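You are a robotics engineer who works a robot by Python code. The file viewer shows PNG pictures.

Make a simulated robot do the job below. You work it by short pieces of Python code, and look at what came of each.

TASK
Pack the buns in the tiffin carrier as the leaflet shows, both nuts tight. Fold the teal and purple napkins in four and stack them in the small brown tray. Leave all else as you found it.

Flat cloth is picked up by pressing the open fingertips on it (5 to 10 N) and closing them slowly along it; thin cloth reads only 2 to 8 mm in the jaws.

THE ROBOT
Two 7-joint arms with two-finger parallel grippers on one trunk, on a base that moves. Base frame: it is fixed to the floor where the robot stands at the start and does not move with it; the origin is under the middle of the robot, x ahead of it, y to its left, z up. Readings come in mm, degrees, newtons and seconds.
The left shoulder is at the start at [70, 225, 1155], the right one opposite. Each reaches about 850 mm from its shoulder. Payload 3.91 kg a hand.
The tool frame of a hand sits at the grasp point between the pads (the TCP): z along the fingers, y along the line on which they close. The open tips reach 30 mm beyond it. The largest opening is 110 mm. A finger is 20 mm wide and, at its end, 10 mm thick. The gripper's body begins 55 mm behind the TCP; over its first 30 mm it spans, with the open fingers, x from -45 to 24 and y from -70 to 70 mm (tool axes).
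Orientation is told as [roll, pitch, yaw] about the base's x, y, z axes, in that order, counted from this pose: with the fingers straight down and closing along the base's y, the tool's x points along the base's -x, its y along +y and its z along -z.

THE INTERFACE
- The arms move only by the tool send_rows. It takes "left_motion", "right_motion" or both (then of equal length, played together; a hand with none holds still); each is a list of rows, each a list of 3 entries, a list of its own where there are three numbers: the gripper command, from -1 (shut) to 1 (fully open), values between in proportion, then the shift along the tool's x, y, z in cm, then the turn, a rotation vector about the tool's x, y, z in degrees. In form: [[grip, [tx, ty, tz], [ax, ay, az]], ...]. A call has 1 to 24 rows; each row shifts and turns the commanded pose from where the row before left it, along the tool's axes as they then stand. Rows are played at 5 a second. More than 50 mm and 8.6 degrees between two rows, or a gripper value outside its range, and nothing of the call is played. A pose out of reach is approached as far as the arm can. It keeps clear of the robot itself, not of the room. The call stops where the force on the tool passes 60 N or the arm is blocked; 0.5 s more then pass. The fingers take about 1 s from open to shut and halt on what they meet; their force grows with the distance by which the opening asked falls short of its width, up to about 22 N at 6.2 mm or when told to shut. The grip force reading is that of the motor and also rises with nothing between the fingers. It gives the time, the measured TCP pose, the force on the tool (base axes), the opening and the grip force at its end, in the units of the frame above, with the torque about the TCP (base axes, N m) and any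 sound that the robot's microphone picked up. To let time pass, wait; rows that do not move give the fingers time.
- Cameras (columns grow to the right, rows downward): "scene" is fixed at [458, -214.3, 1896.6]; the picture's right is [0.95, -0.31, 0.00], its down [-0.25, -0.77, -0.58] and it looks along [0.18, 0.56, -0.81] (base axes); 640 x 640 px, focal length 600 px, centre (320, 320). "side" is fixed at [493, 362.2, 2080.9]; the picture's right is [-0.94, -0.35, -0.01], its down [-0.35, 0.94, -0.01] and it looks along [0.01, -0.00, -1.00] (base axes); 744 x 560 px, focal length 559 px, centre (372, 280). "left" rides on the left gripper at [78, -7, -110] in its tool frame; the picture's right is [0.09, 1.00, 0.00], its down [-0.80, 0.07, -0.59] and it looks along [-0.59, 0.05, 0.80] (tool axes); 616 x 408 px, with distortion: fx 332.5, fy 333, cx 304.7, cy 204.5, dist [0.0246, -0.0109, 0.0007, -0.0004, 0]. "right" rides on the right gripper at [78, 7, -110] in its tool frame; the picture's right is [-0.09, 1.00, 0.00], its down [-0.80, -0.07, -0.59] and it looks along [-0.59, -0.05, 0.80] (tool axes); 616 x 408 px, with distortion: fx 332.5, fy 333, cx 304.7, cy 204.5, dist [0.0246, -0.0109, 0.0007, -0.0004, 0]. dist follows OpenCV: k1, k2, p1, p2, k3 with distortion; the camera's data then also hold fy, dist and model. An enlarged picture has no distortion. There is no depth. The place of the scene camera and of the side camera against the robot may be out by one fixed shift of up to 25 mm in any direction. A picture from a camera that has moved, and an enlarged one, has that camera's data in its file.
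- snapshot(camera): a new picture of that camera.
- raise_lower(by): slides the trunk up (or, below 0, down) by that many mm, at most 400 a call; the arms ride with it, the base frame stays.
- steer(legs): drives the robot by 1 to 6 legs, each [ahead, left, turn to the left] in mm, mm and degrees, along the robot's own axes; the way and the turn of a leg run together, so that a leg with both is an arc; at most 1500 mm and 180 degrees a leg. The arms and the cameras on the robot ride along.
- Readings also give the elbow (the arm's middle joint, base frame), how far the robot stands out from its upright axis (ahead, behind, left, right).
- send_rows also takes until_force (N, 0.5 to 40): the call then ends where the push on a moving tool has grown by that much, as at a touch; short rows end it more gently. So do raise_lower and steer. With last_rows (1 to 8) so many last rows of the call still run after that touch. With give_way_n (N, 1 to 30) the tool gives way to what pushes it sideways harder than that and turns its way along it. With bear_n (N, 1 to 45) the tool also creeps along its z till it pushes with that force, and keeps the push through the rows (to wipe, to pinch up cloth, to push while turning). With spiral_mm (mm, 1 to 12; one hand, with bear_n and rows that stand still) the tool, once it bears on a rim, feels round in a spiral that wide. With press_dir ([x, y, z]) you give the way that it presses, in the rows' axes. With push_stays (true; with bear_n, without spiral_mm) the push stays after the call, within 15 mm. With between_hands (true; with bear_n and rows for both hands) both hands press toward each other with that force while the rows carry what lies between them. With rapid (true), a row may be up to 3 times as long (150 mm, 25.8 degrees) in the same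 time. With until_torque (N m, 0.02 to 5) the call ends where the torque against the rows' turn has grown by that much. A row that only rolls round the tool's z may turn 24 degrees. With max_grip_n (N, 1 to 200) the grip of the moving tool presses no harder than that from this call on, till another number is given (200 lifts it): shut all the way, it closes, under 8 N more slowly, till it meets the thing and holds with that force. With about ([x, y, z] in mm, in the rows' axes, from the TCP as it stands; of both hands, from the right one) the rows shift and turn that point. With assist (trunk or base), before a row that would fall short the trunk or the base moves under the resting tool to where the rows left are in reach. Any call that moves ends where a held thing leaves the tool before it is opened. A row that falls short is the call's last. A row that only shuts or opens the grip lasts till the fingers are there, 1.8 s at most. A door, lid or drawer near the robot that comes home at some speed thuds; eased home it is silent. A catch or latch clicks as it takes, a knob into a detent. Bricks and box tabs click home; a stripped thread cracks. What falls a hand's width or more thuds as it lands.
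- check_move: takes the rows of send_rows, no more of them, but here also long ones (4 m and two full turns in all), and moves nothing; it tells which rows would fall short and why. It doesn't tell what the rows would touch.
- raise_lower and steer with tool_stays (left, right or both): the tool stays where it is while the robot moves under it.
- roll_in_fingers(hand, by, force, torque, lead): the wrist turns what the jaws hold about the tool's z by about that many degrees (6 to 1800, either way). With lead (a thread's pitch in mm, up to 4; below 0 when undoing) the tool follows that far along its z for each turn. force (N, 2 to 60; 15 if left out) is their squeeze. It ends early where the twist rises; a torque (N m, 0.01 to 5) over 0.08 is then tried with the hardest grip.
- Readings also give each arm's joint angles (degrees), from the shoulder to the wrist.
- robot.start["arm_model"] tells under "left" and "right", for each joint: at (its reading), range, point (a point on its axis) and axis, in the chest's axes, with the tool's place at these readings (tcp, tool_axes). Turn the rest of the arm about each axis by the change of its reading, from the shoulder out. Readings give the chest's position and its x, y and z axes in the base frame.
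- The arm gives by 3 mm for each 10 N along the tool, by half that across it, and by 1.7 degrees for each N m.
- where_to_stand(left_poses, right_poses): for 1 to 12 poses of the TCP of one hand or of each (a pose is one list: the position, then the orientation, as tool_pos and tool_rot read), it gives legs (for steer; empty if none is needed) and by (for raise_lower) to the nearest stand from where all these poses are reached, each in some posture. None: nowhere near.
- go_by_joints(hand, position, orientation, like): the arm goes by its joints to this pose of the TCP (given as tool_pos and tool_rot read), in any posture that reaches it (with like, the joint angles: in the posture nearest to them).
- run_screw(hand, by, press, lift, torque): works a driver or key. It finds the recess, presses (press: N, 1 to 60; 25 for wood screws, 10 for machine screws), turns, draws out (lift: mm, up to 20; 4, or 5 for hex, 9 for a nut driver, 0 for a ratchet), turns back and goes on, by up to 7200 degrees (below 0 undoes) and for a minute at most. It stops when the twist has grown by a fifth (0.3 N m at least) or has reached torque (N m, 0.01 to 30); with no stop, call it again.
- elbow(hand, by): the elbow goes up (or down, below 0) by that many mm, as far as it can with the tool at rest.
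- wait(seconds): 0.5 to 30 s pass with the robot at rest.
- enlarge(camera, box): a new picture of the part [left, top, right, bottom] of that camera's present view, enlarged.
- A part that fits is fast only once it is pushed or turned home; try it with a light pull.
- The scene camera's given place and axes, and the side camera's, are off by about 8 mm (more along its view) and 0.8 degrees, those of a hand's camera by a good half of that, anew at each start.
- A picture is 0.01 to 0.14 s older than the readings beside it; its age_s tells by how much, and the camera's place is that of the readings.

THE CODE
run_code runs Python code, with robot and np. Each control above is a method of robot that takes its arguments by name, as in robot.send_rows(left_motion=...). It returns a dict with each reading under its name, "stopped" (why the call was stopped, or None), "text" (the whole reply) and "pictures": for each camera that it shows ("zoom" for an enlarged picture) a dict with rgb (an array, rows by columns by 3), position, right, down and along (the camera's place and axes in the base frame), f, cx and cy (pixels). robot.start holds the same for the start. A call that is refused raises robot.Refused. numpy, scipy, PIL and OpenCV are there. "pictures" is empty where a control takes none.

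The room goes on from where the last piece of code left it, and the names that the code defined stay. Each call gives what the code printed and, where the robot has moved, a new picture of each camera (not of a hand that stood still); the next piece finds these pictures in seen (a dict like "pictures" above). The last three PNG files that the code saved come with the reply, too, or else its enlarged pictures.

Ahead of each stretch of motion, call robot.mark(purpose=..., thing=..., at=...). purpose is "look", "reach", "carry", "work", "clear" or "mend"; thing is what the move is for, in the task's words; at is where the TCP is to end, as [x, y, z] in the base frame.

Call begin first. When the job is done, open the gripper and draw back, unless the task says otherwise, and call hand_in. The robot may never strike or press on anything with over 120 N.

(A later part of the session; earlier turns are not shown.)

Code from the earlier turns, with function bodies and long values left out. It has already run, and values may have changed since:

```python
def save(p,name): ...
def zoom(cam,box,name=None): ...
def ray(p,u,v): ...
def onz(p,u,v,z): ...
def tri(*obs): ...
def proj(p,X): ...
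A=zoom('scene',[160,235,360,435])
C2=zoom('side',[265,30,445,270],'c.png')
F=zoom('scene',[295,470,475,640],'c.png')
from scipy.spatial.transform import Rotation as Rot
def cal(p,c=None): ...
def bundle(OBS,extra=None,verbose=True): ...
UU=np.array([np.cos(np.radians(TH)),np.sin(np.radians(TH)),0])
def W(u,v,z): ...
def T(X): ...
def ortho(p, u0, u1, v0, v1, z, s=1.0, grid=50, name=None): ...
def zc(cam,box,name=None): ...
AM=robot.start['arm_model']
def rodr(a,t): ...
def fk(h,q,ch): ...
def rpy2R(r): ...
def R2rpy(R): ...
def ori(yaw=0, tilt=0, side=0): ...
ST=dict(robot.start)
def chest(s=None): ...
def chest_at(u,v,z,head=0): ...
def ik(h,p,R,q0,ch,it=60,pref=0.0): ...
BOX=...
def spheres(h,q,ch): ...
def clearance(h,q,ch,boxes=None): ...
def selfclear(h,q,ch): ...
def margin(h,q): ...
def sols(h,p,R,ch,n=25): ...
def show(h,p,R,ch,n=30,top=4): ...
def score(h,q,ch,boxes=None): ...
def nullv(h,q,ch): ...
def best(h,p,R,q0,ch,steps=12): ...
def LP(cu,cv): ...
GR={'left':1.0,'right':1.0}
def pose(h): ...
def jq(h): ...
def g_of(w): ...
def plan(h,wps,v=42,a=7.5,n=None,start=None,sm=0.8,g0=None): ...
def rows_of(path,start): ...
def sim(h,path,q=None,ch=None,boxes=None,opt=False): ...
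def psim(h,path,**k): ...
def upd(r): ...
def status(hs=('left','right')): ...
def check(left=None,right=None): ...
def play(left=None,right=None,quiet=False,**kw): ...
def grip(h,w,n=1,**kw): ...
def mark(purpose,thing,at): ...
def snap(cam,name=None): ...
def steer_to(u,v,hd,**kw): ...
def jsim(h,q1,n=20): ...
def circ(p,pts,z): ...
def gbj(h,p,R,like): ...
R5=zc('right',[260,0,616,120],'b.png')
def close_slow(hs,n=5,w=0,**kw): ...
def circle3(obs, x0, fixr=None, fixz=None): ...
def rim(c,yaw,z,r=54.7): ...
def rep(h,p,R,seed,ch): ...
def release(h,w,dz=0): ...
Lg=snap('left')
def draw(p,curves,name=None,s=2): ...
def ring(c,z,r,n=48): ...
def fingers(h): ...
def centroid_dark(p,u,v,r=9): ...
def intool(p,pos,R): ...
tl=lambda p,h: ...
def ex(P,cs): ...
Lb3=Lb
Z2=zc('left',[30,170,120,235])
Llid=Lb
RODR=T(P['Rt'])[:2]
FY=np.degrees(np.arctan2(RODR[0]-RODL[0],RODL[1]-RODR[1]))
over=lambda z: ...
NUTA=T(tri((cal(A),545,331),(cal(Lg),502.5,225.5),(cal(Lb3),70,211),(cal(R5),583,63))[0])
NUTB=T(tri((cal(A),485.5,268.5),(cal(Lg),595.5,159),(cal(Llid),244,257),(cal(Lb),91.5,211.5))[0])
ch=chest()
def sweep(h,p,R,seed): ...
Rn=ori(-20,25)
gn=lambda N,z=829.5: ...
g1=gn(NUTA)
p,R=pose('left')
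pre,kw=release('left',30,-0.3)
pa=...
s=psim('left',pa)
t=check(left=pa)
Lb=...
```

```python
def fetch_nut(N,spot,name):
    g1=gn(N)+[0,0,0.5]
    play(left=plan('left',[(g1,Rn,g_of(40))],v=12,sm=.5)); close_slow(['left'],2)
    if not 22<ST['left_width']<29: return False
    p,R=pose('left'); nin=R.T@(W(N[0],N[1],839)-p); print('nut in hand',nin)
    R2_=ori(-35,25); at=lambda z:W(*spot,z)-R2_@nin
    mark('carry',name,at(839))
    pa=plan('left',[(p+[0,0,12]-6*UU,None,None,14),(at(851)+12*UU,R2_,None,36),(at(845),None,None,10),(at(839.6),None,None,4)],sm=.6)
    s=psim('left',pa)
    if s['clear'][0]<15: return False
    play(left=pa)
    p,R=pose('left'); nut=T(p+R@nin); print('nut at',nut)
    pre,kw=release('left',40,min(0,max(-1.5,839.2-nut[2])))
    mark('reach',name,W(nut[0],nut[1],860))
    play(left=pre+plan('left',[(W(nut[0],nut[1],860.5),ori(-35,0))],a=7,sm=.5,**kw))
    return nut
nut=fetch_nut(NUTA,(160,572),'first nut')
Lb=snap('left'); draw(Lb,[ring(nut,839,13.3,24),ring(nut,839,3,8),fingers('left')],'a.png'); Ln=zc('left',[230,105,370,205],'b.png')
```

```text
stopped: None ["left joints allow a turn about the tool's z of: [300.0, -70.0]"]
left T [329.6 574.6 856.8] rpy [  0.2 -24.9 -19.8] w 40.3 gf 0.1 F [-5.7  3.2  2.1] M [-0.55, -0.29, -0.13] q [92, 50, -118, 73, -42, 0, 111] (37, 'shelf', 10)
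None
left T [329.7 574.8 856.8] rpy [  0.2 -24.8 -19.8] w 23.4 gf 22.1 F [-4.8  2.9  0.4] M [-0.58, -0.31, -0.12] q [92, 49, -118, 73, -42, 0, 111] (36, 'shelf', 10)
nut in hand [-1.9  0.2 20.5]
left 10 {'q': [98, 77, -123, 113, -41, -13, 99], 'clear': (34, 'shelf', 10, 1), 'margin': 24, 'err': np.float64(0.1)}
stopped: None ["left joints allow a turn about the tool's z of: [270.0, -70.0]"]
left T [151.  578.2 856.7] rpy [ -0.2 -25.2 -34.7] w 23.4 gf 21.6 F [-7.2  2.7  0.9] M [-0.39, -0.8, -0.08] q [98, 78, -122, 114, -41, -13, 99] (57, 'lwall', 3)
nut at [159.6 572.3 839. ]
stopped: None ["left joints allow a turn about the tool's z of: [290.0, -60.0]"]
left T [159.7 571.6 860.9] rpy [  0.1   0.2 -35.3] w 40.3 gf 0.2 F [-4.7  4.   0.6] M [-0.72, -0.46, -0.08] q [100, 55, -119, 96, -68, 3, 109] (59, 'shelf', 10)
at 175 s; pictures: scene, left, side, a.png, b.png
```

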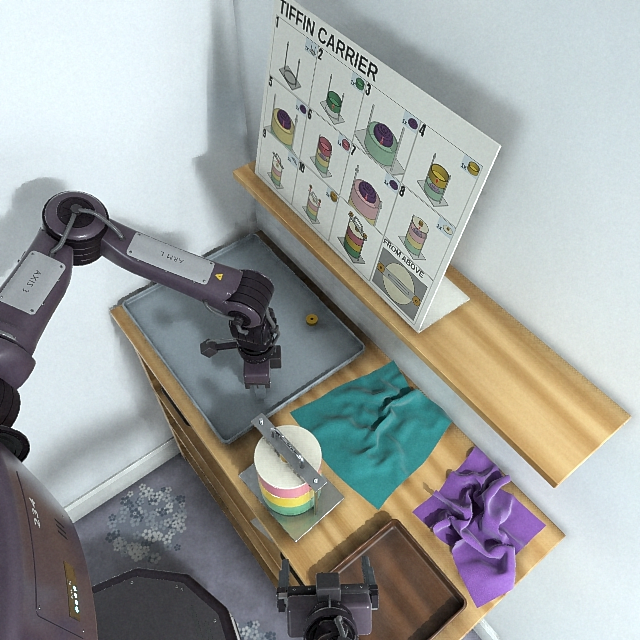

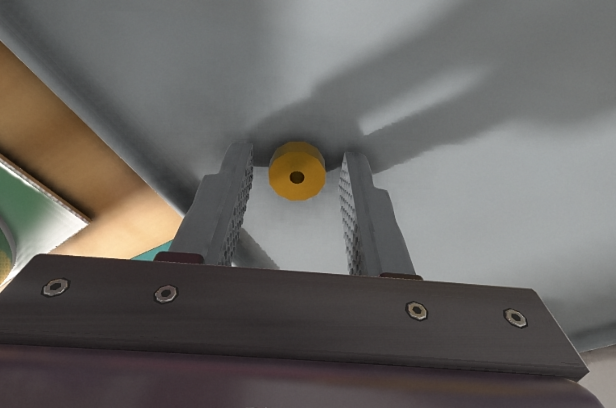

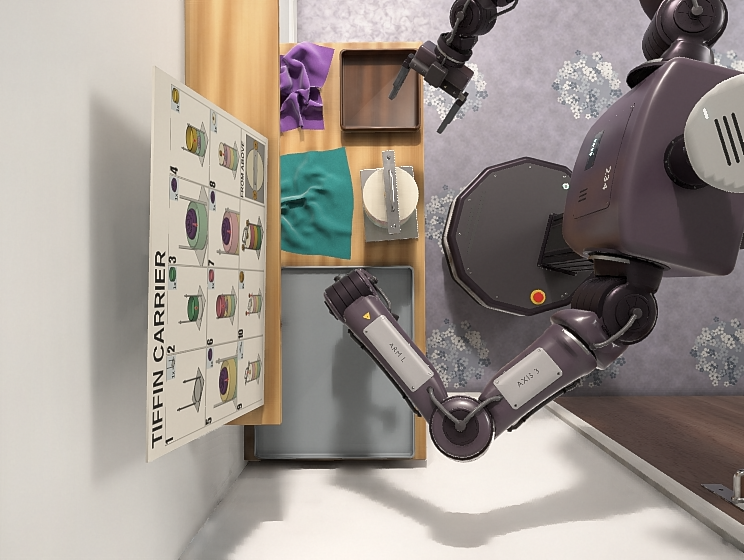

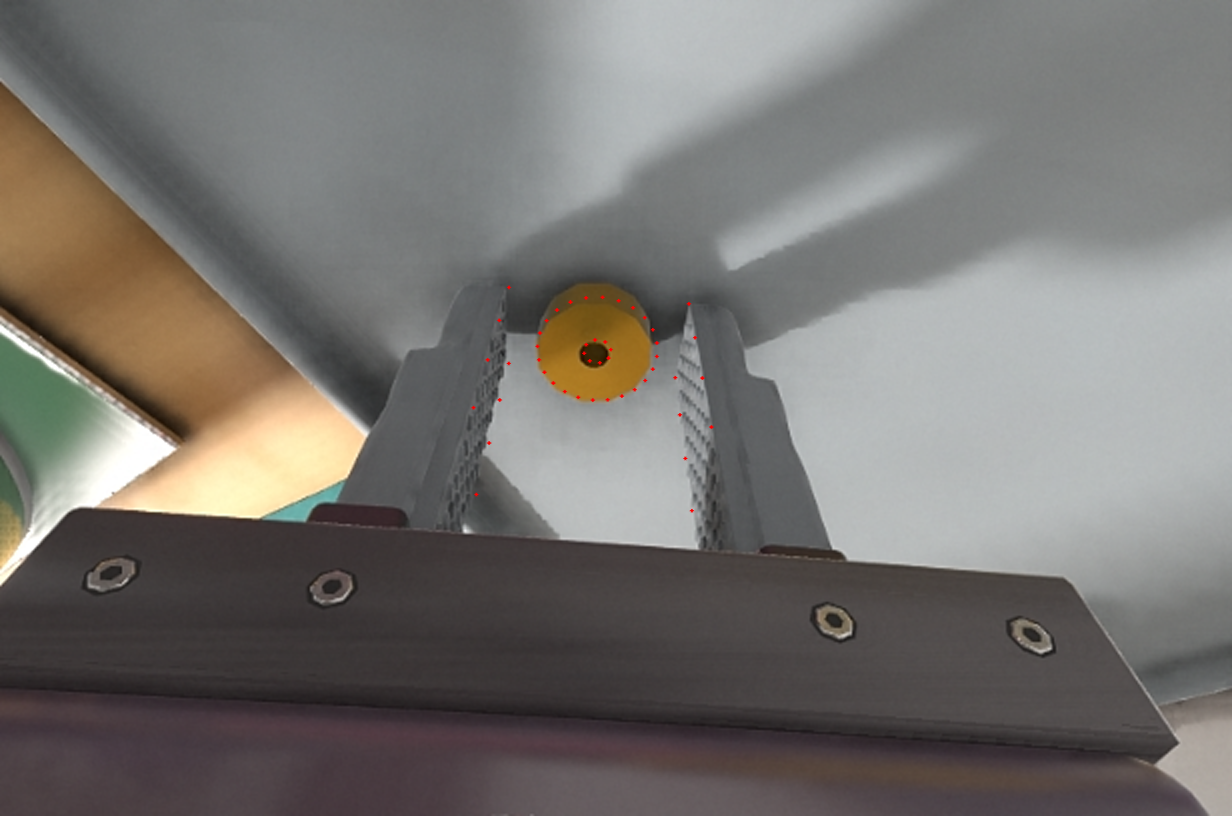

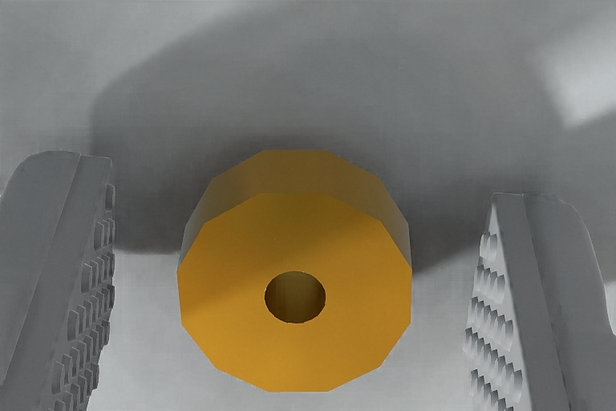

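```python
p,R=pose('left'); X=onz(cal(Ln),295,297,839); print('nut in tool',R.T@(X-p), np.linalg.norm(onz(cal(Ln),178,291,839)-onz(cal(Ln),411,299,839)))
d=R.T@(X-p)
play(left=[(p+R@np.array([d[0],d[1],1.2]),ori(-35,0),GR['left'])]); close_slow(['left'],2)
Ln=zc('left',[230,105,370,205]); p,R=pose('left'); pk=p.copy()
YN=FY-47
pa=plan('left',[(p+[0,0,50]-6*UU,None,None,24),(W(135,520,1040),ori(-39)),(W(125,400,1085),ori(YN)),(W(RODR[0]+3,RODR[1]+4,1075),None,None,32),(W(*RODR,1052),None,None,20),(W(*RODR,1037.5),None,None,10)])
s=psim('left',pa)
if s['clear'][0]>15 and 22<ST['left_width']<27:
    mark('carry','first nut',W(*RODR,1033)); play(left=pa)
    Ln2=zc('left',[230,105,370,205],'a.png'); Rh=zc('right',[300,235,355,280],'b.png'); Ch=zc('scene',[285,445,345,505],'c.png')
```

```text
nut in tool [-0.7  0.  21.9] 25.23176970140995
stopped: None ["left joints allow a turn about the tool's z of: [290.0, -60.0]"]
left T [160.7 571.4 860. ] rpy [ -0.   -0.1 -35. ] w 40.3 gf 0.0 F [-3.2  3.3 -1.1] M [-0.72, -0.34, -0.04] q [99, 55, -119, 96, -68, 3, 110] (60, 'shelf', 10)
None
left T [160.5 571.4 860.1] rpy [ -0.1  -0.1 -34.9] w 23.4 gf 21.3 F [-5.   1.6  2.5] M [-0.51, -0.54, 0.01] q [99, 55, -119, 96, -68, 3, 110] (59, 'shelf', 10)
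left 17 {'q': [117, 15, -108, 91, -78, 25, 137], 'clear': (51, 'shelf', 10, 2), 'margin': 0, 'err': np.float64(0.4)}
stopped: None ["left joints allow a turn about the tool's z of: [330.0, -30.0]"]
left T [  89.5  295.5 1035.7] rpy [  0.2   0.2 -42.2] w 23.4 gf 21.7 F [-4.7  1.1  1.1] M [-0.39, -0.66, 0.02] q [123, 12, -116, 94, -70, 31, 142] (117, 'shelf', 16)
at 181 s; pictures: scene, left, side, a.png, b.png, c.png
```

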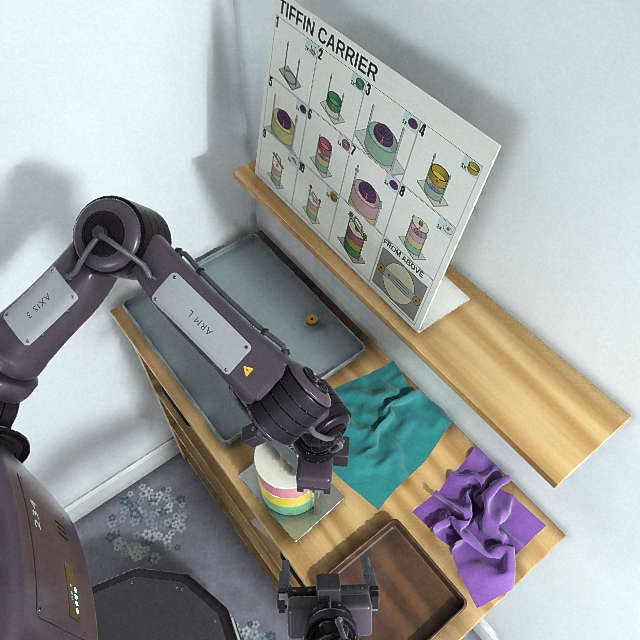

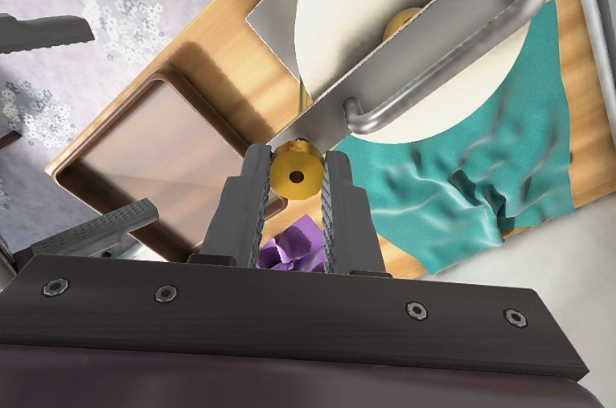

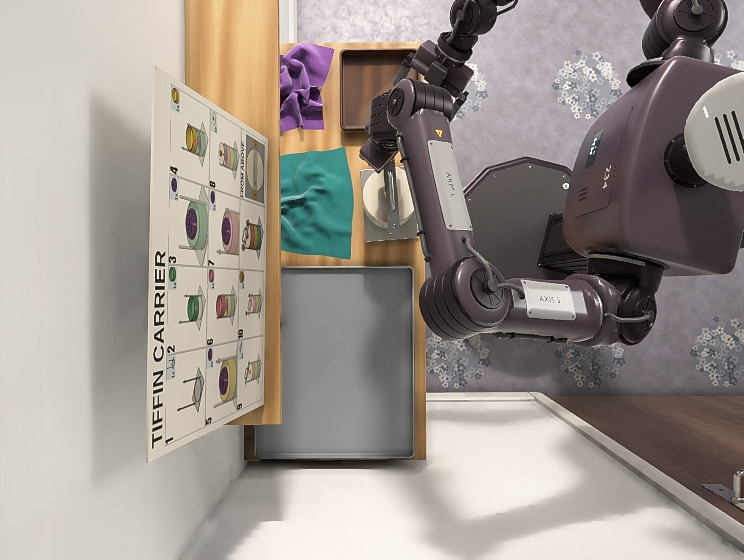

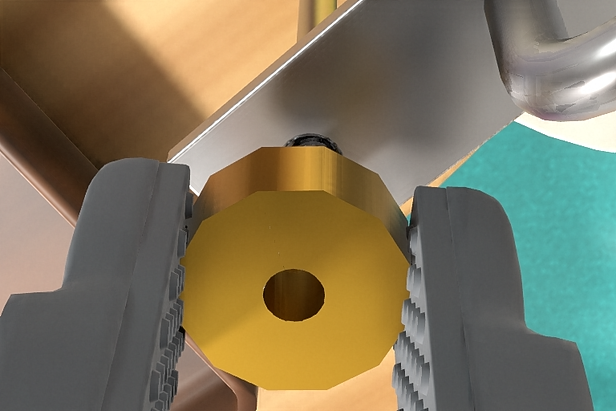

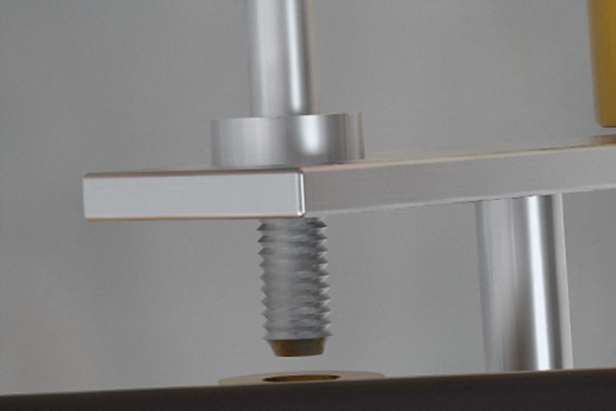

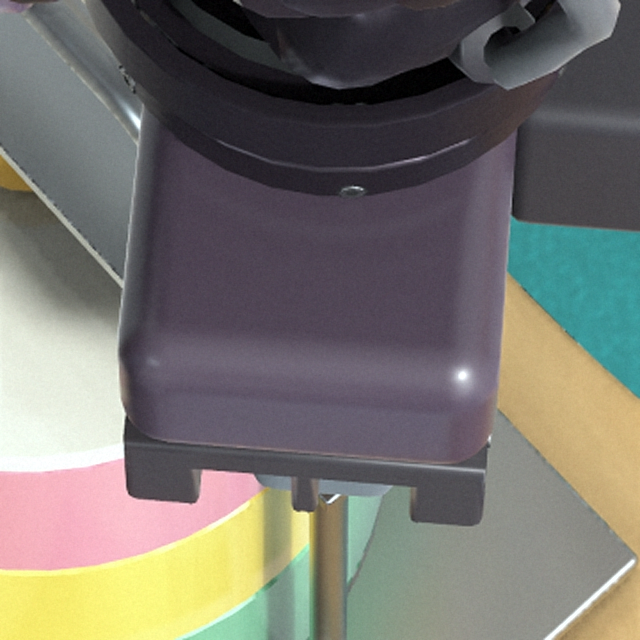

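```python
p,R=pose('left'); c=cal(Ln2)
Xn=onz(c,294,295,p[2]-21.1); print('nut in tool',R.T@(Xn-p))
for z in (985.5,990): print(z,proj(c,[Xn[0],Xn[1],z]),proj(c,W(*RODR,z)))
Xh=onz(c,314,133,985.5); print('hole edge in tool',R.T@(Xh-p))
im=draw(Ln2,[ring(T(Xn),985.5,3.9,24)],'a.png')
```

```text
nut in tool [ 0.1 -0.1 21.1]
985.5 [[299.9 172.7]] [[307.7 168.5]]
990 [[299.1 189.4]] [[307.1 185.1]]
hole edge in tool [ 5.5  1.1 50.2]
at 181 s; pictures: a.png
```

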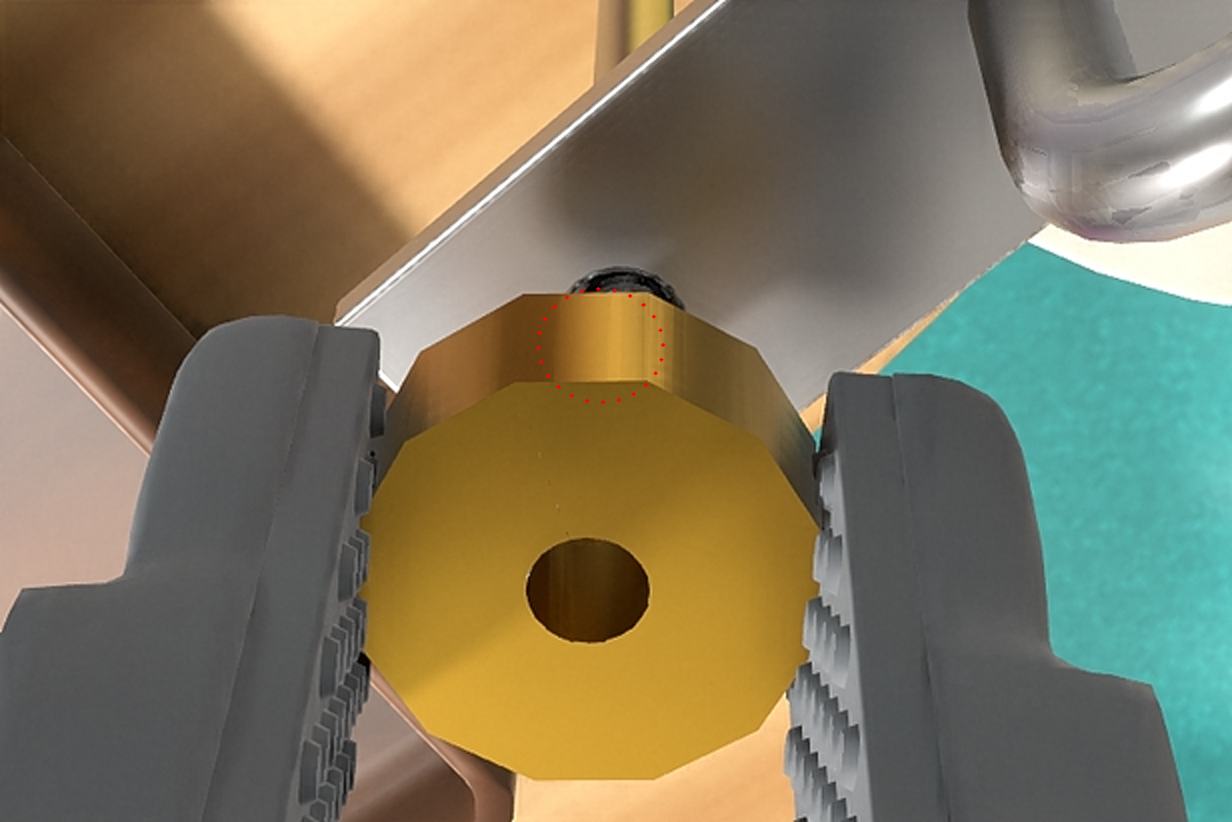

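```python
p,R=pose('left')
play(left=[(p+R@np.array([-0.1,1.2,0.8]),R,-1),(p+R@np.array([-0.1,1.2,2.0]),R,-1),(p+R@np.array([-0.1,1.2,3.2]),R,-1)])
Rh=zc('right',[300,235,355,280],'a.png')
```

```text
stopped: None ["left joints allow a turn about the tool's z of: [330.0, -30.0]"]
left T [  90.4  296.7 1031.9] rpy [  0.2   0.2 -42.2] w 23.4 gf 21.7 F [-4.9  2.8 -0.3] M [-0.6, -0.68, 0.08] q [123, 12, -116, 94, -69, 31, 142] (118, 'shelf', 16)
at 182 s; pictures: scene, left, side, a.png
```

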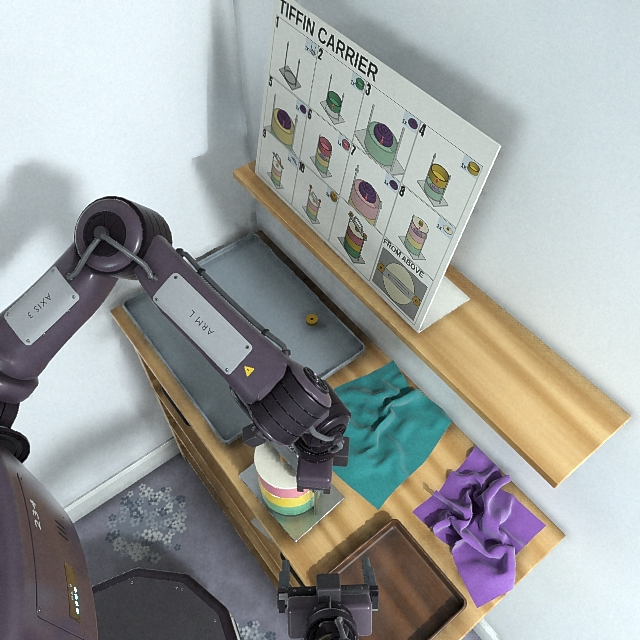

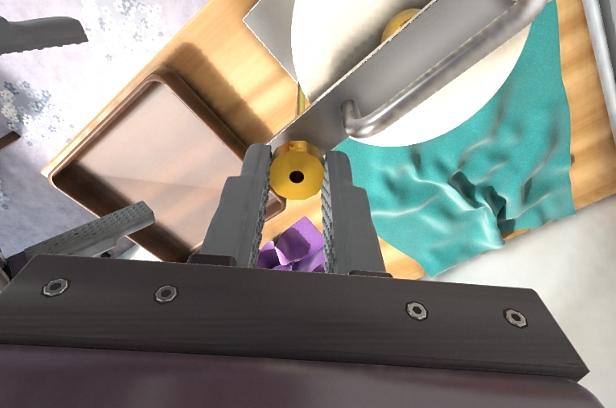

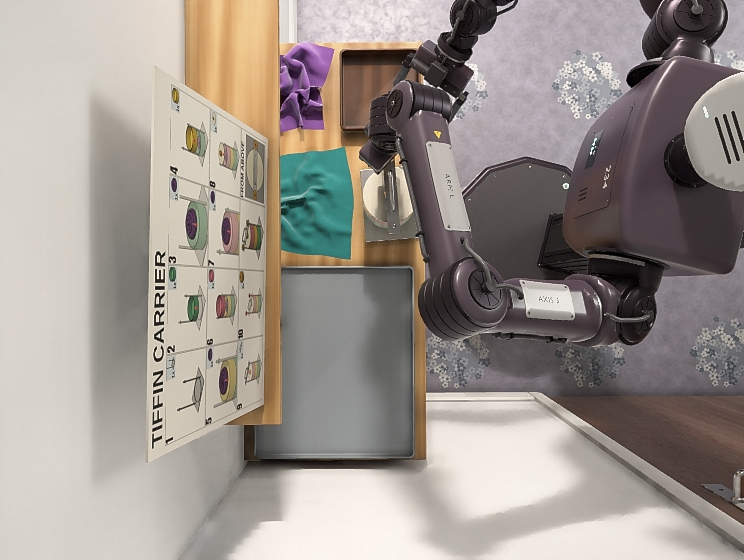

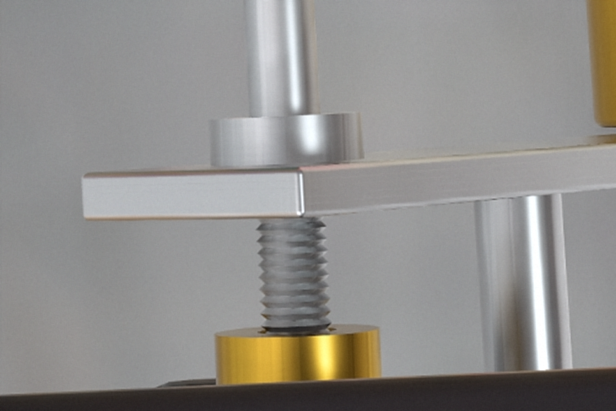

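```python
mark('work','first nut',W(*RODR,1022))
r=upd(robot.send_rows(left_motion=[[-1,[0,0,0],[0,0,0]]]*2+[[-1,[0,0,0],[0,0,15]]]*6,bear_n=6)); print(r['stopped'],[l for l in r['text'].split('\n') if not l.startswith(('left_','right_'))]); status(['left'])
Rh=zc('right',[300,235,355,280],'a.png')
```

```text
None ['t: 183.6', "left joints allow a turn about the tool's z of: [240.0, -120.0]", 'trunk travel left (down, up): [-706.0, 234.0]', 'robot x, y, heading: [84.0, 33.9, 5.5]', 'stands out: [540.0, 260.0, 320.0, 570.0]', 'chest position: [86.4, 32.4, 1210.5]', 'chest axes: [[0.9947, 0.1029, -0.0026], [-0.1029, 0.9947, 0.0013], [0.0027, -0.001, 1.0]]']
left T [  89.5  296.8 1024.6] rpy [  -0.2    0.1 -132.8] w 23.4 gf 21.8 F [-1.8 -0.3  6.7] M [0.2, 0.25, -0.02] q [130, 9, -127, 96, -56, 36, 57] (99, 'shelf', 15)
at 184 s; pictures: scene, left, side, a.png
```

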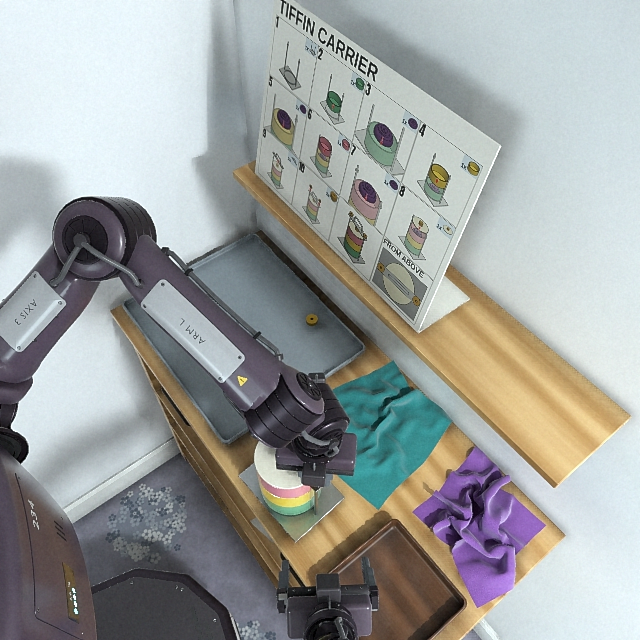

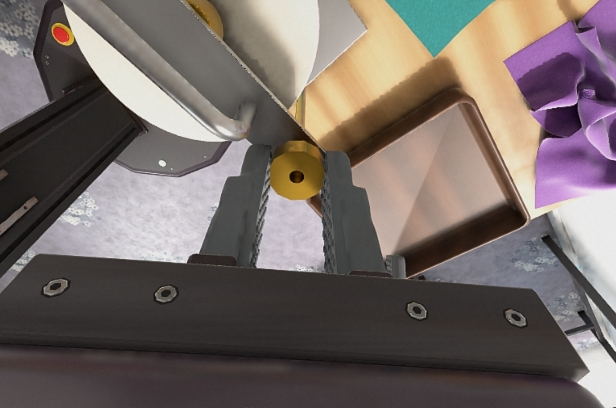

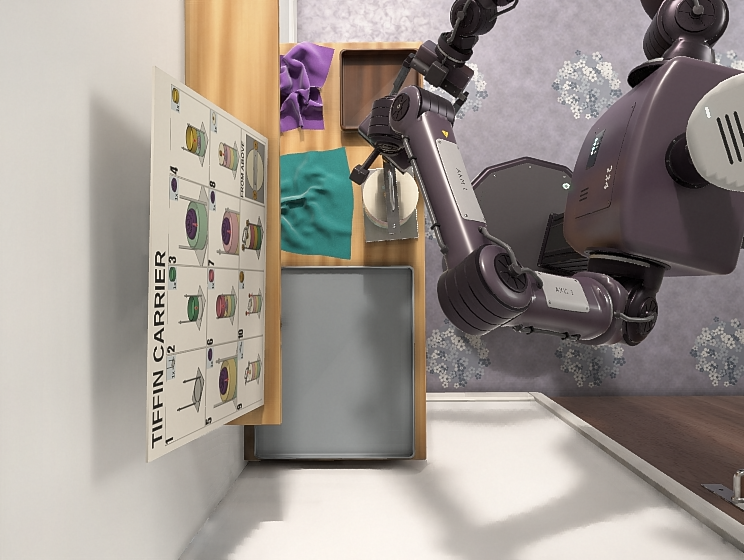

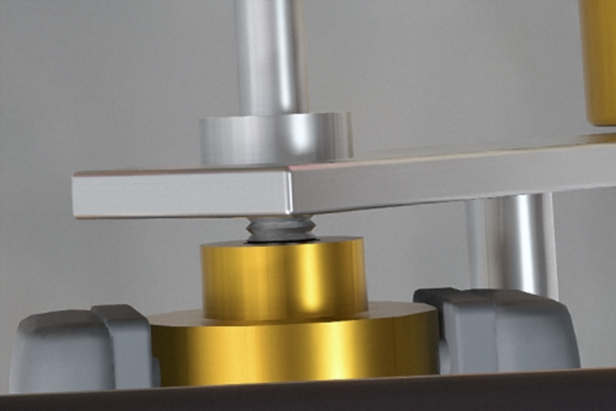

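```python
def brief(r): print(r['stopped'],[l for l in r['text'].split('\n') if not l.startswith(('left_','right_','trunk','robot x','stands','chest'))])
def regrip_back(h,deg=90,w=33,xy=None,dz=0):
    p,R=pose(h); p2=p.copy() if xy is None else W(xy[0],xy[1],p[2]); p2[2]+=dz
    pa=[(p,R,g_of(w))]+[(p+(p2-p)*k/4,R@Rot.from_euler('z',-deg*k/4,degrees=True).as_matrix(),g_of(w)) for k in range(1,5)]
    rows=rows_of(pa,pose(h))
    for r_ in rows[1:]: r_[2][0]=r_[2][1]=0.; 
    return rows
r=upd(robot.roll_in_fingers(hand='left',by=360,force=12,torque=0.06,lead=1.25)); brief(r); GR['left']=g_of(r['left_width']); status(['left'])
Rh=zc('right',[300,235,355,280],'a.png')
```

```text
None ['t: 196.4', 'fingers rolled: 360.0', 'strokes: 3']
left T [  89.2  297.  1023.5] rpy [ 0.3 -0.1 47.3] w 37.6 gf 0.1 F [-2.6 -0.6  2.5] M [0.06, -0.42, 0.02] q [133, 7, -131, 98, -50, 38, -120] (121, 'shelf', 17)
at 196 s; pictures: scene, left, side, a.png
```

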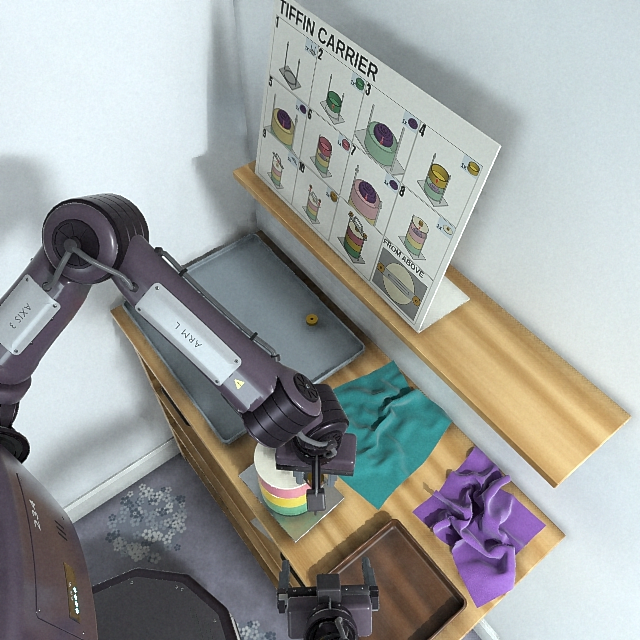

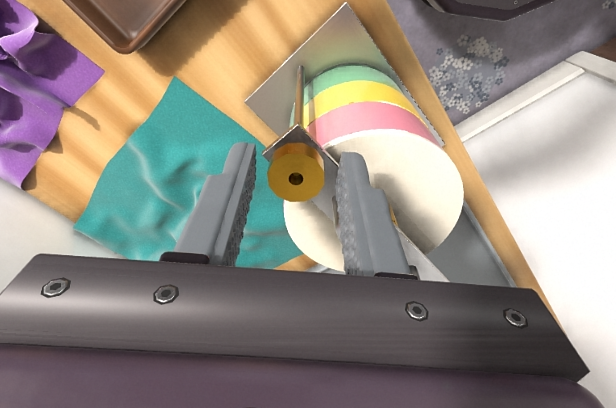

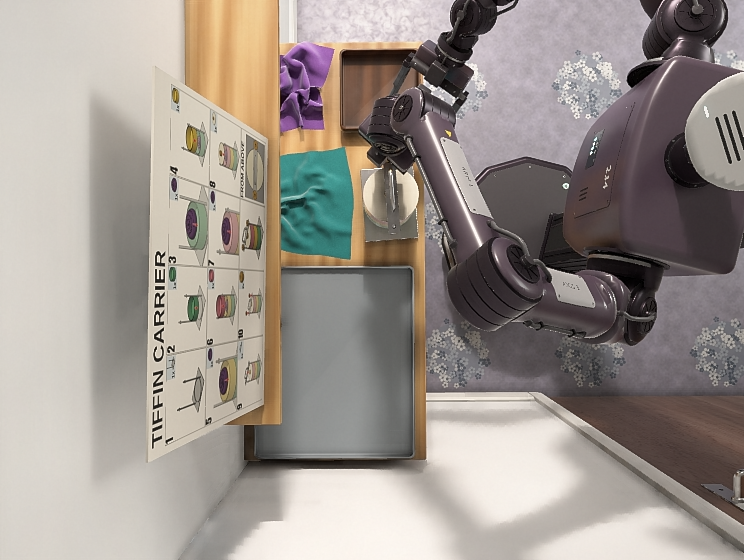

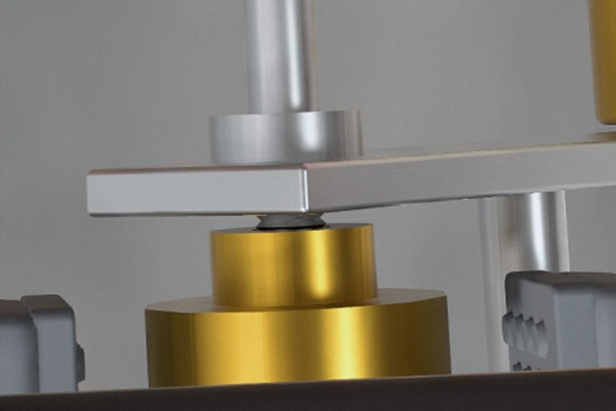

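```python
r=upd(robot.roll_in_fingers(hand='left',by=540,force=12,torque=0.07,lead=1.1)); brief(r); GR['left']=g_of(r['left_width']); status(['left'])
Rh=zc('right',[300,235,355,280],'a.png')
```

```text
the grip shut on nothing ['t: 244.0', 'fingers rolled: 220.0', 'strokes: 2', 'stopped: the grip shut on nothing']
left T [  88.7  297.1 1030.9] rpy [  -0.7    0.6 -170.6] w 0.0 gf 16.6 F [ 2.4 -2.7 -2.1] M [0.54, 0.24, 0.15] q [122, 12, -115, 94, -71, 29, 13] (75, 'shelf', 15)
at 244 s; pictures: scene, left, side, a.png
```

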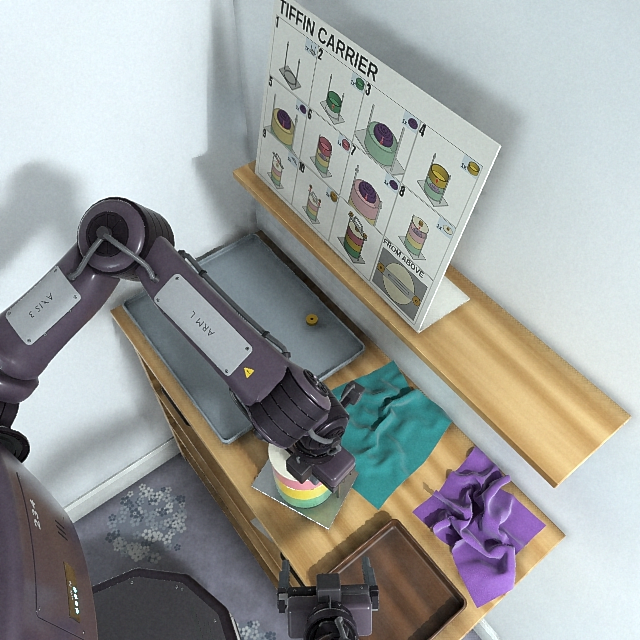

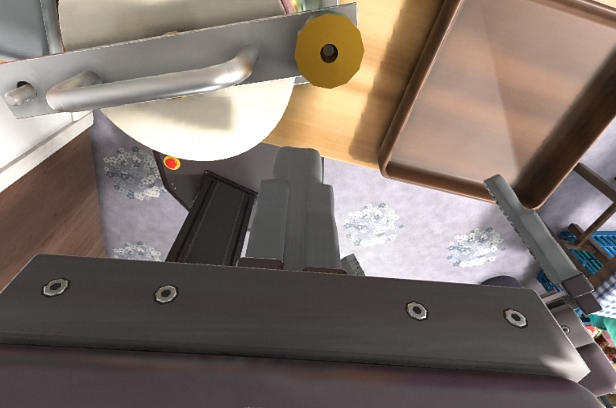

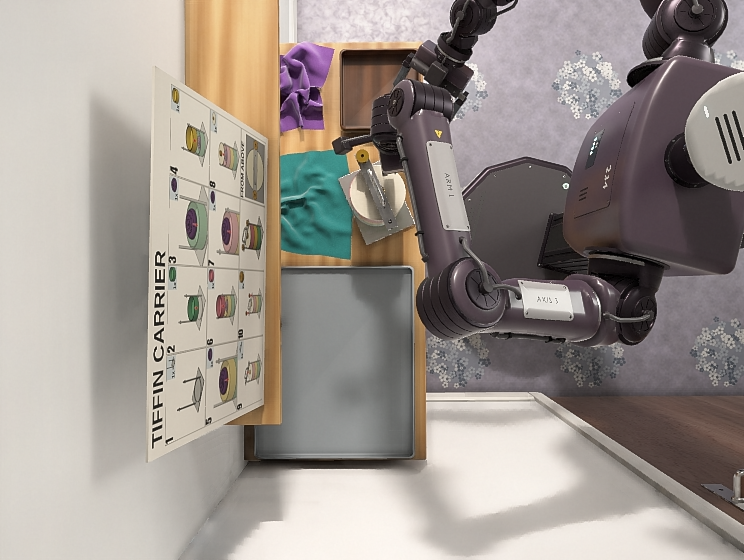

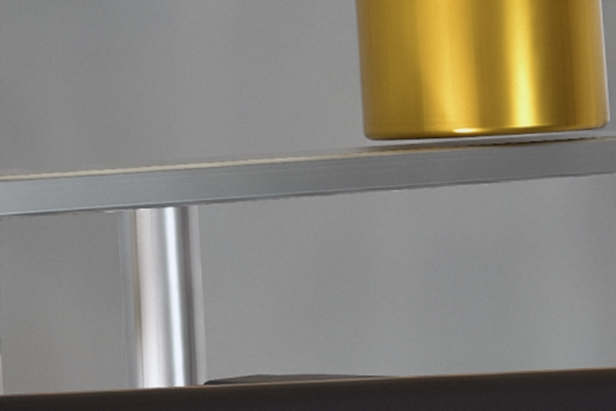

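```python
print(r['text'])
Rh=zc('right',[180,0,480,285],'a.png'); Sh=zc('side',[325,135,425,255],'b.png'); Ch=zc('scene',[240,420,380,560],'c.png'); Lm=snap('left')
```

```text
t: 244.0
left_tool_pos: [558.0, 111.4, 1030.9]
left_tool_rot: [-0.7, 0.6, -150.4]
left_ft_force: [3.2, -1.7, -2.1]
left_mean force: [3.28, -1.74, -1.53]
left_ft_torque: [0.42, 0.41, 0.15]
left_width: 0.0
left_gripper_force: 16.6
left_joint angles: [122.0, 12.4, -115.3, 94.0, -70.9, 29.3, 13.2]
left_elbow: [380.0, 338.0, 1362.0]
right_tool_pos: [533.9, -22.6, 961.6]
right_tool_rot: [0.0, -46.8, 74.9]
right_ft_force: [0.7, 1.2, -1.2]
right_mean force: [0.77, 1.06, -0.84]
right_ft_torque: [-0.21, -0.14, 0.04]
right_width: 109.8
right_gripper_force: 0.1
right_joint angles: [78.3, 69.9, -90.9, 124.7, -37.5, 3.5, 72.3]
right_elbow: [323.0, -444.0, 1187.0]
trunk travel left (down, up): [-706.0, 234.0]
robot x, y, heading: [84.0, 33.8, 5.5]
stands out: [580.0, 260.0, 340.0, 570.0]
chest position: [88.0, 32.7, 1211.5]
chest axes: [[0.9947, 0.1028, -0.004], [-0.1028, 0.9947, 0.0012], [0.0041, -0.0008, 1.0]]
fingers rolled: 220.0
strokes: 2
stopped: the grip shut on nothing
at 244 s; pictures: a.png, b.png, c.png
```

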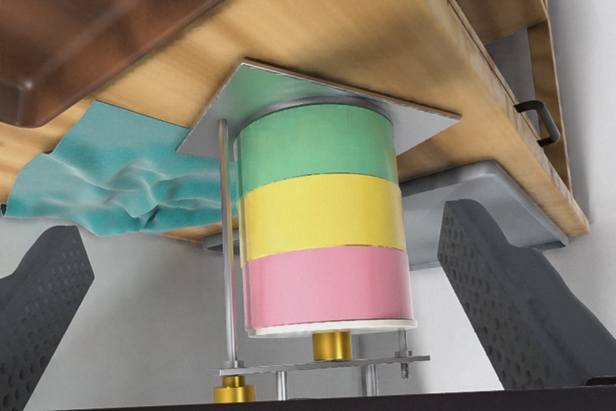

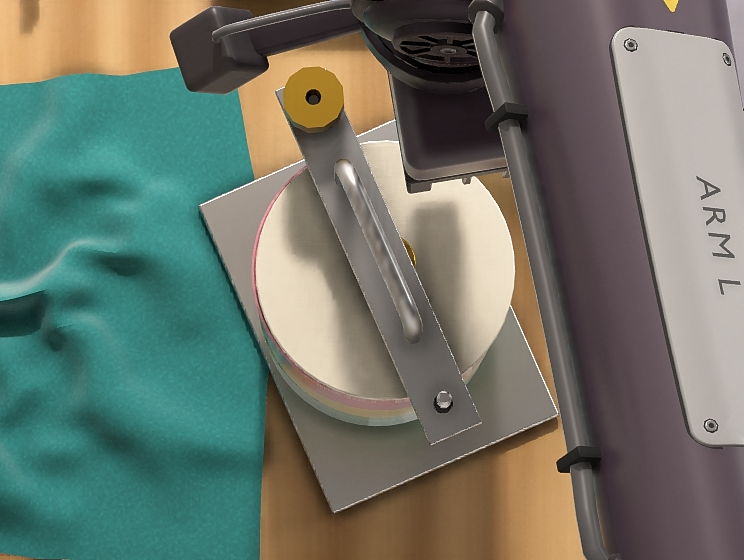

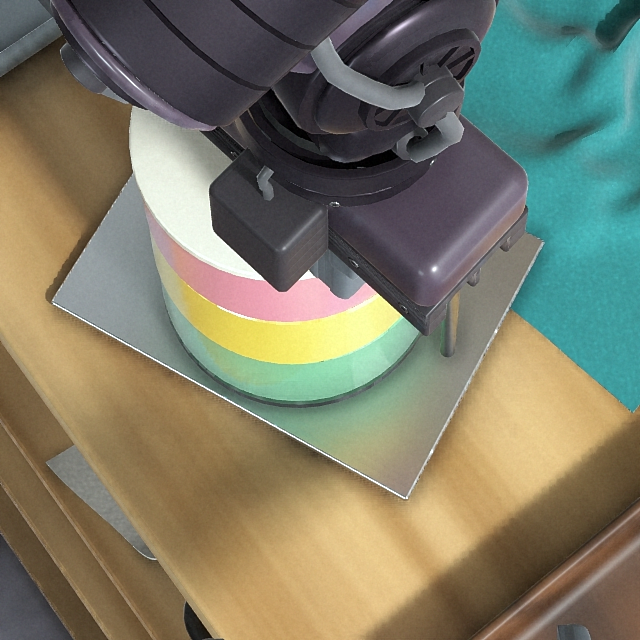

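```python
def tt(*o): X,e=tri(*[(cal(p),u,v) for p,u,v in o]); return T(X),e
for n,o in [('BR',[(Sh,199,207),(Ch,544,240),(Rh,176,152)]),('FL',[(Sh,558,413),(Ch,52,303),(Rh,461,118)]),('FR',[(Ch,407,498),(Rh,243,60)]),('nut',[(Sh,313.5,97),(Lm,330,53)]),('studL',[(Sh,443,398),(Lm,14,99),(Rh,405,378)]),('rodRb',[(Ch,448,353),(Rh,222,122)])]:
    print(n,*tt(*o))
Rz=zc('right',[250,235,345,285],'a.png'); Lz=zc('left',[280,0,380,100],'b.png')
```

```text
BR [200.3 308.9 824.5] [0.2, 0.8, 0.6]
FL [ 26.1 409.4 823.5] [0.3, 0.0, 0.3]
FR [ 91.4 261.3 823.3] [0.8, 0.8]
nut [ 139.9  299.  1010.2] [0.5, 0.5]
studL [ 85.8 421.6 997.3] [0.3, 0.4, 0.3]
rodRb [139.  294.8 828.2] [0.3, 0.3]
at 244 s; pictures: a.png, b.png
```

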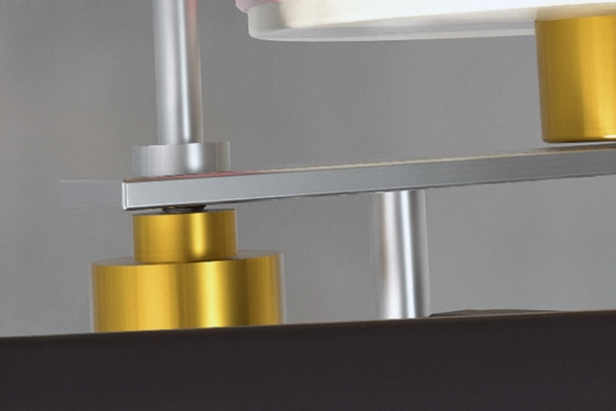

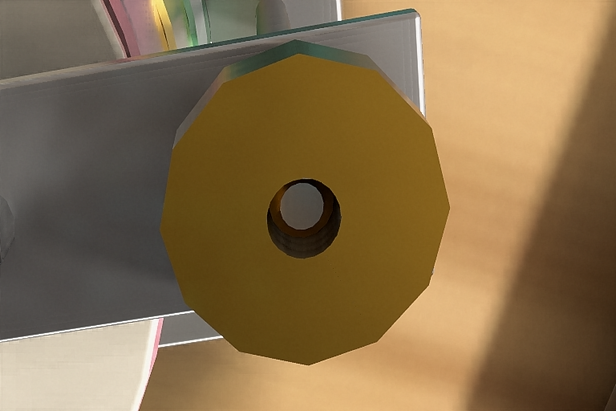

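```python
Xn=T(onz(cal(Lz),304,218,1002.4)); Xs=T(onz(cal(Sh),313.5,97,1002.4)); print(Xn,Xs)
print('brown tray rim',tt((F,352,212),(C2,341,232)),tt((F,608,512),(C2,341,48)))
NR=(Xn[:2]+Xs[:2])/2; STL=np.array([85.8,421.6]); FY=np.degrees(np.arctan2(NR[0]-STL[0],STL[1]-NR[1])); print(NR,FY,np.linalg.norm(NR-STL))
Rr=ori(32,40); cpt=W(97,277,823); hold=cpt-Rr@np.array([10,0,30])
paR=plan('right',[(hold+[0,0,45]-25*Rr[:,2],Rr,-1),(hold+[0,0,6],None,None,20)],v=35)
psim('right',paR)
paL=plan('left',[(W(92,292,1062),ori(-120),g_of(5)),(W(120,293,1062),ori(-50),g_of(34)),(W(*NR,1052),ori(-25)),(W(*NR,1023),None,None,12)],a=8.3)
psim('left',paL); check(left=paL,right=paR)
print(T(hold+Rr@np.array([78,7,-110])))
```

```text
[ 138.5  298.9 1002.4] [ 139.8  296.8 1002.4]
brown tray rim (array([190.3, 200.1, 838.5]), [0.4, 0.4]) (array([190. ,  25.8, 845.3]), [0.2, 0.2])
[139.2 297.9] 23.332634685667923 134.74004968911692
right 9 {'q': [70, 39, -97, 109, -33, -30, 93], 'clear': (57, 'table', 15, 8), 'margin': 20, 'err': np.float64(0.4)}
left 23 {'q': [111, 13, -107, 79, -82, 22, 144], 'clear': (64, 'shelf', 18, 19), 'margin': 0, 'err': np.float64(0.2)}
every row is in reach
[-27.2 207.6 886.5]
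at 244 s; pictures: scene, side
```

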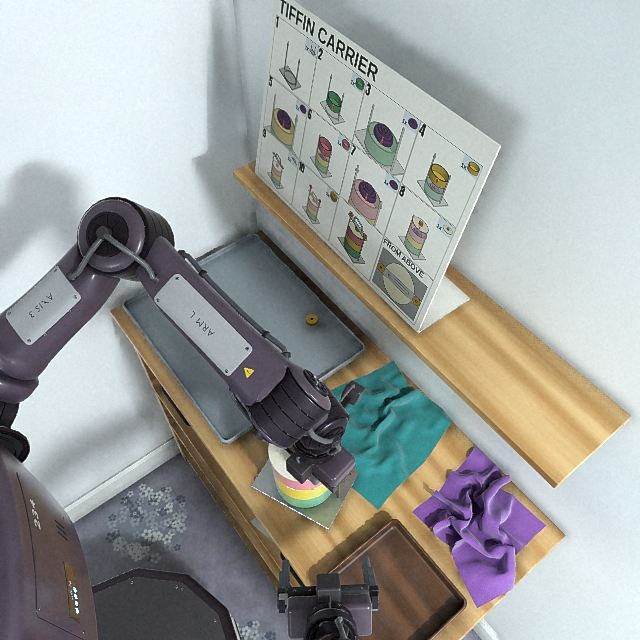

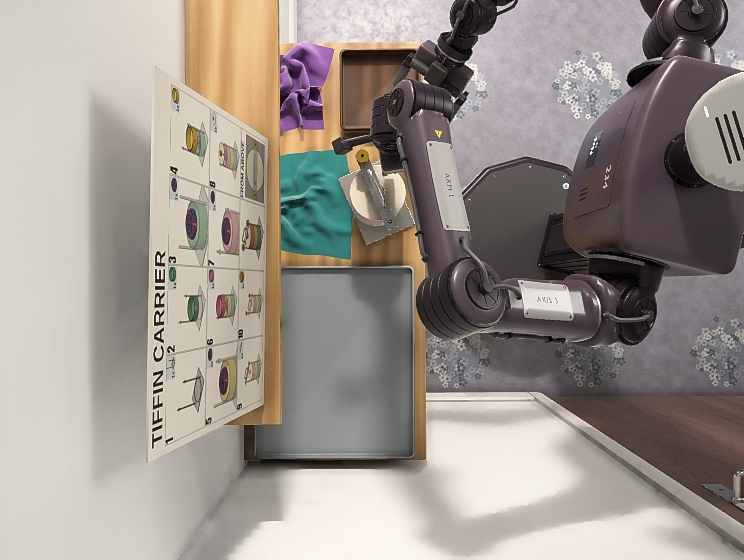

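```python
GR['left']=-1
mark('mend','first nut',W(*NR,1023)); play(left=paL,max_grip_n=200)
Ln=zc('left',[230,105,370,205],'a.png'); Rz=zc('right',[250,235,345,285],'b.png')
```

```text
stopped: None ["left joints allow a turn about the tool's z of: [340.0, -20.0]"]
left T [ 139.1  297.2 1022.8] rpy [ -0.2   0.1 -25. ] w 33.4 gf 0.0 F [-7.6  4.5  2.7] M [-0.75, -0.86, -0.02] q [120, 10, -119, 83, -70, 32, 150] (75, 'shelf', 18)
at 249 s; pictures: scene, left, side, a.png, b.png
```

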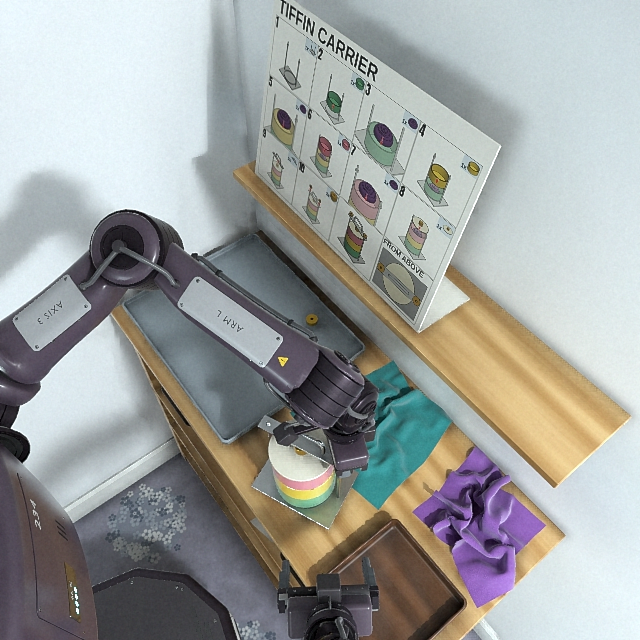

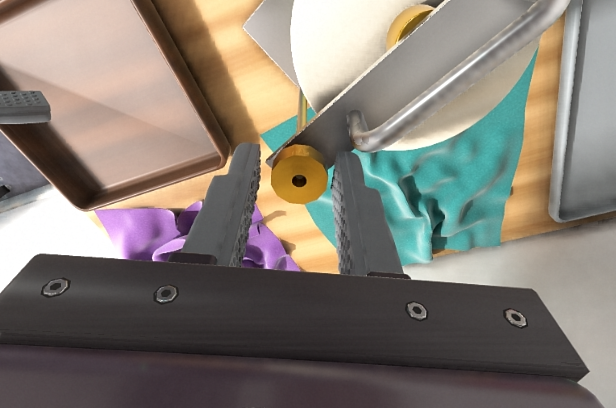

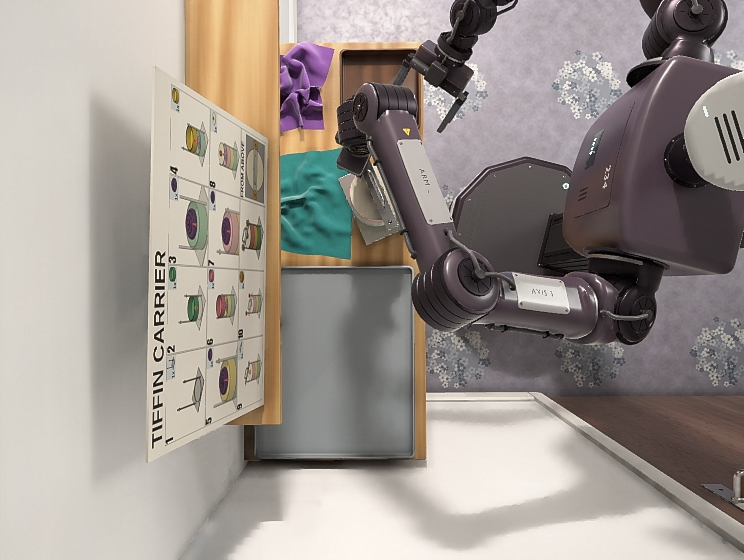

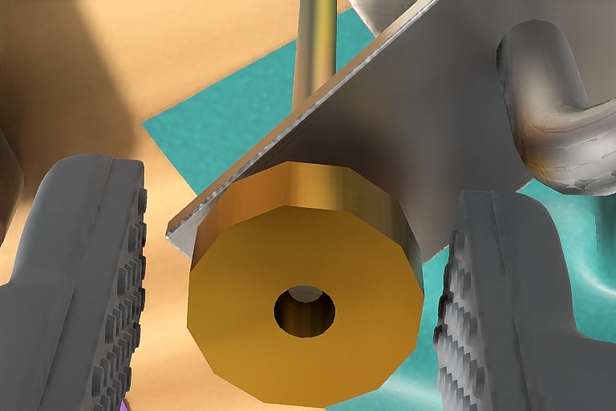

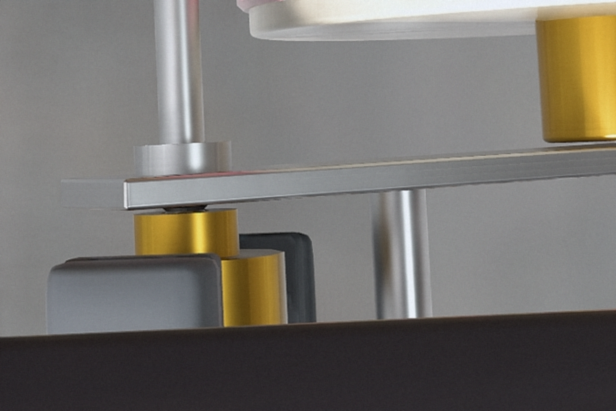

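```python
p,R=pose('left'); d=R.T@(onz(cal(Ln),304.5,312,1002.2)-p); print(d)
def fwd(n=6,deg=15,lead=1.1,tq=0.15,first=None):
    rows=([first] if first else [])+[[-1,[0,0,0],[0,0,0]]]
    r=upd(robot.send_rows(left_motion=rows)); GR['left']=-1
    m0=ST['left_ft_torque'][2]
    r=upd(robot.send_rows(left_motion=[[-1,[0,0,lead*deg/360/10],[0,0,deg]]]*n,until_torque=tq)); print('Mz before',m0,'stop:',r['stopped']); status(['left']); return r
mark('work','first nut',W(*NR,1022))
r=fwd(first=[GR['left'],[d[0]/10*.9,d[1]/10,0],[0,0,0]])
Rz=zc('right',[250,235,345,285],'b.png')
```

```text
[-1.8  1.4 20.6]
Mz before 0.02 stop: None
left T [ 140.7  297.4 1021.8] rpy [  -0.1   -0.3 -115. ] w 23.4 gf 22.1 F [ 5.8 -4.4 -0.8] M [0.61, 0.61, -0.04] q [126, 7, -130, 86, -58, 39, 66] (71, 'shelf', 15)
at 252 s; pictures: scene, left, side, b.png
```

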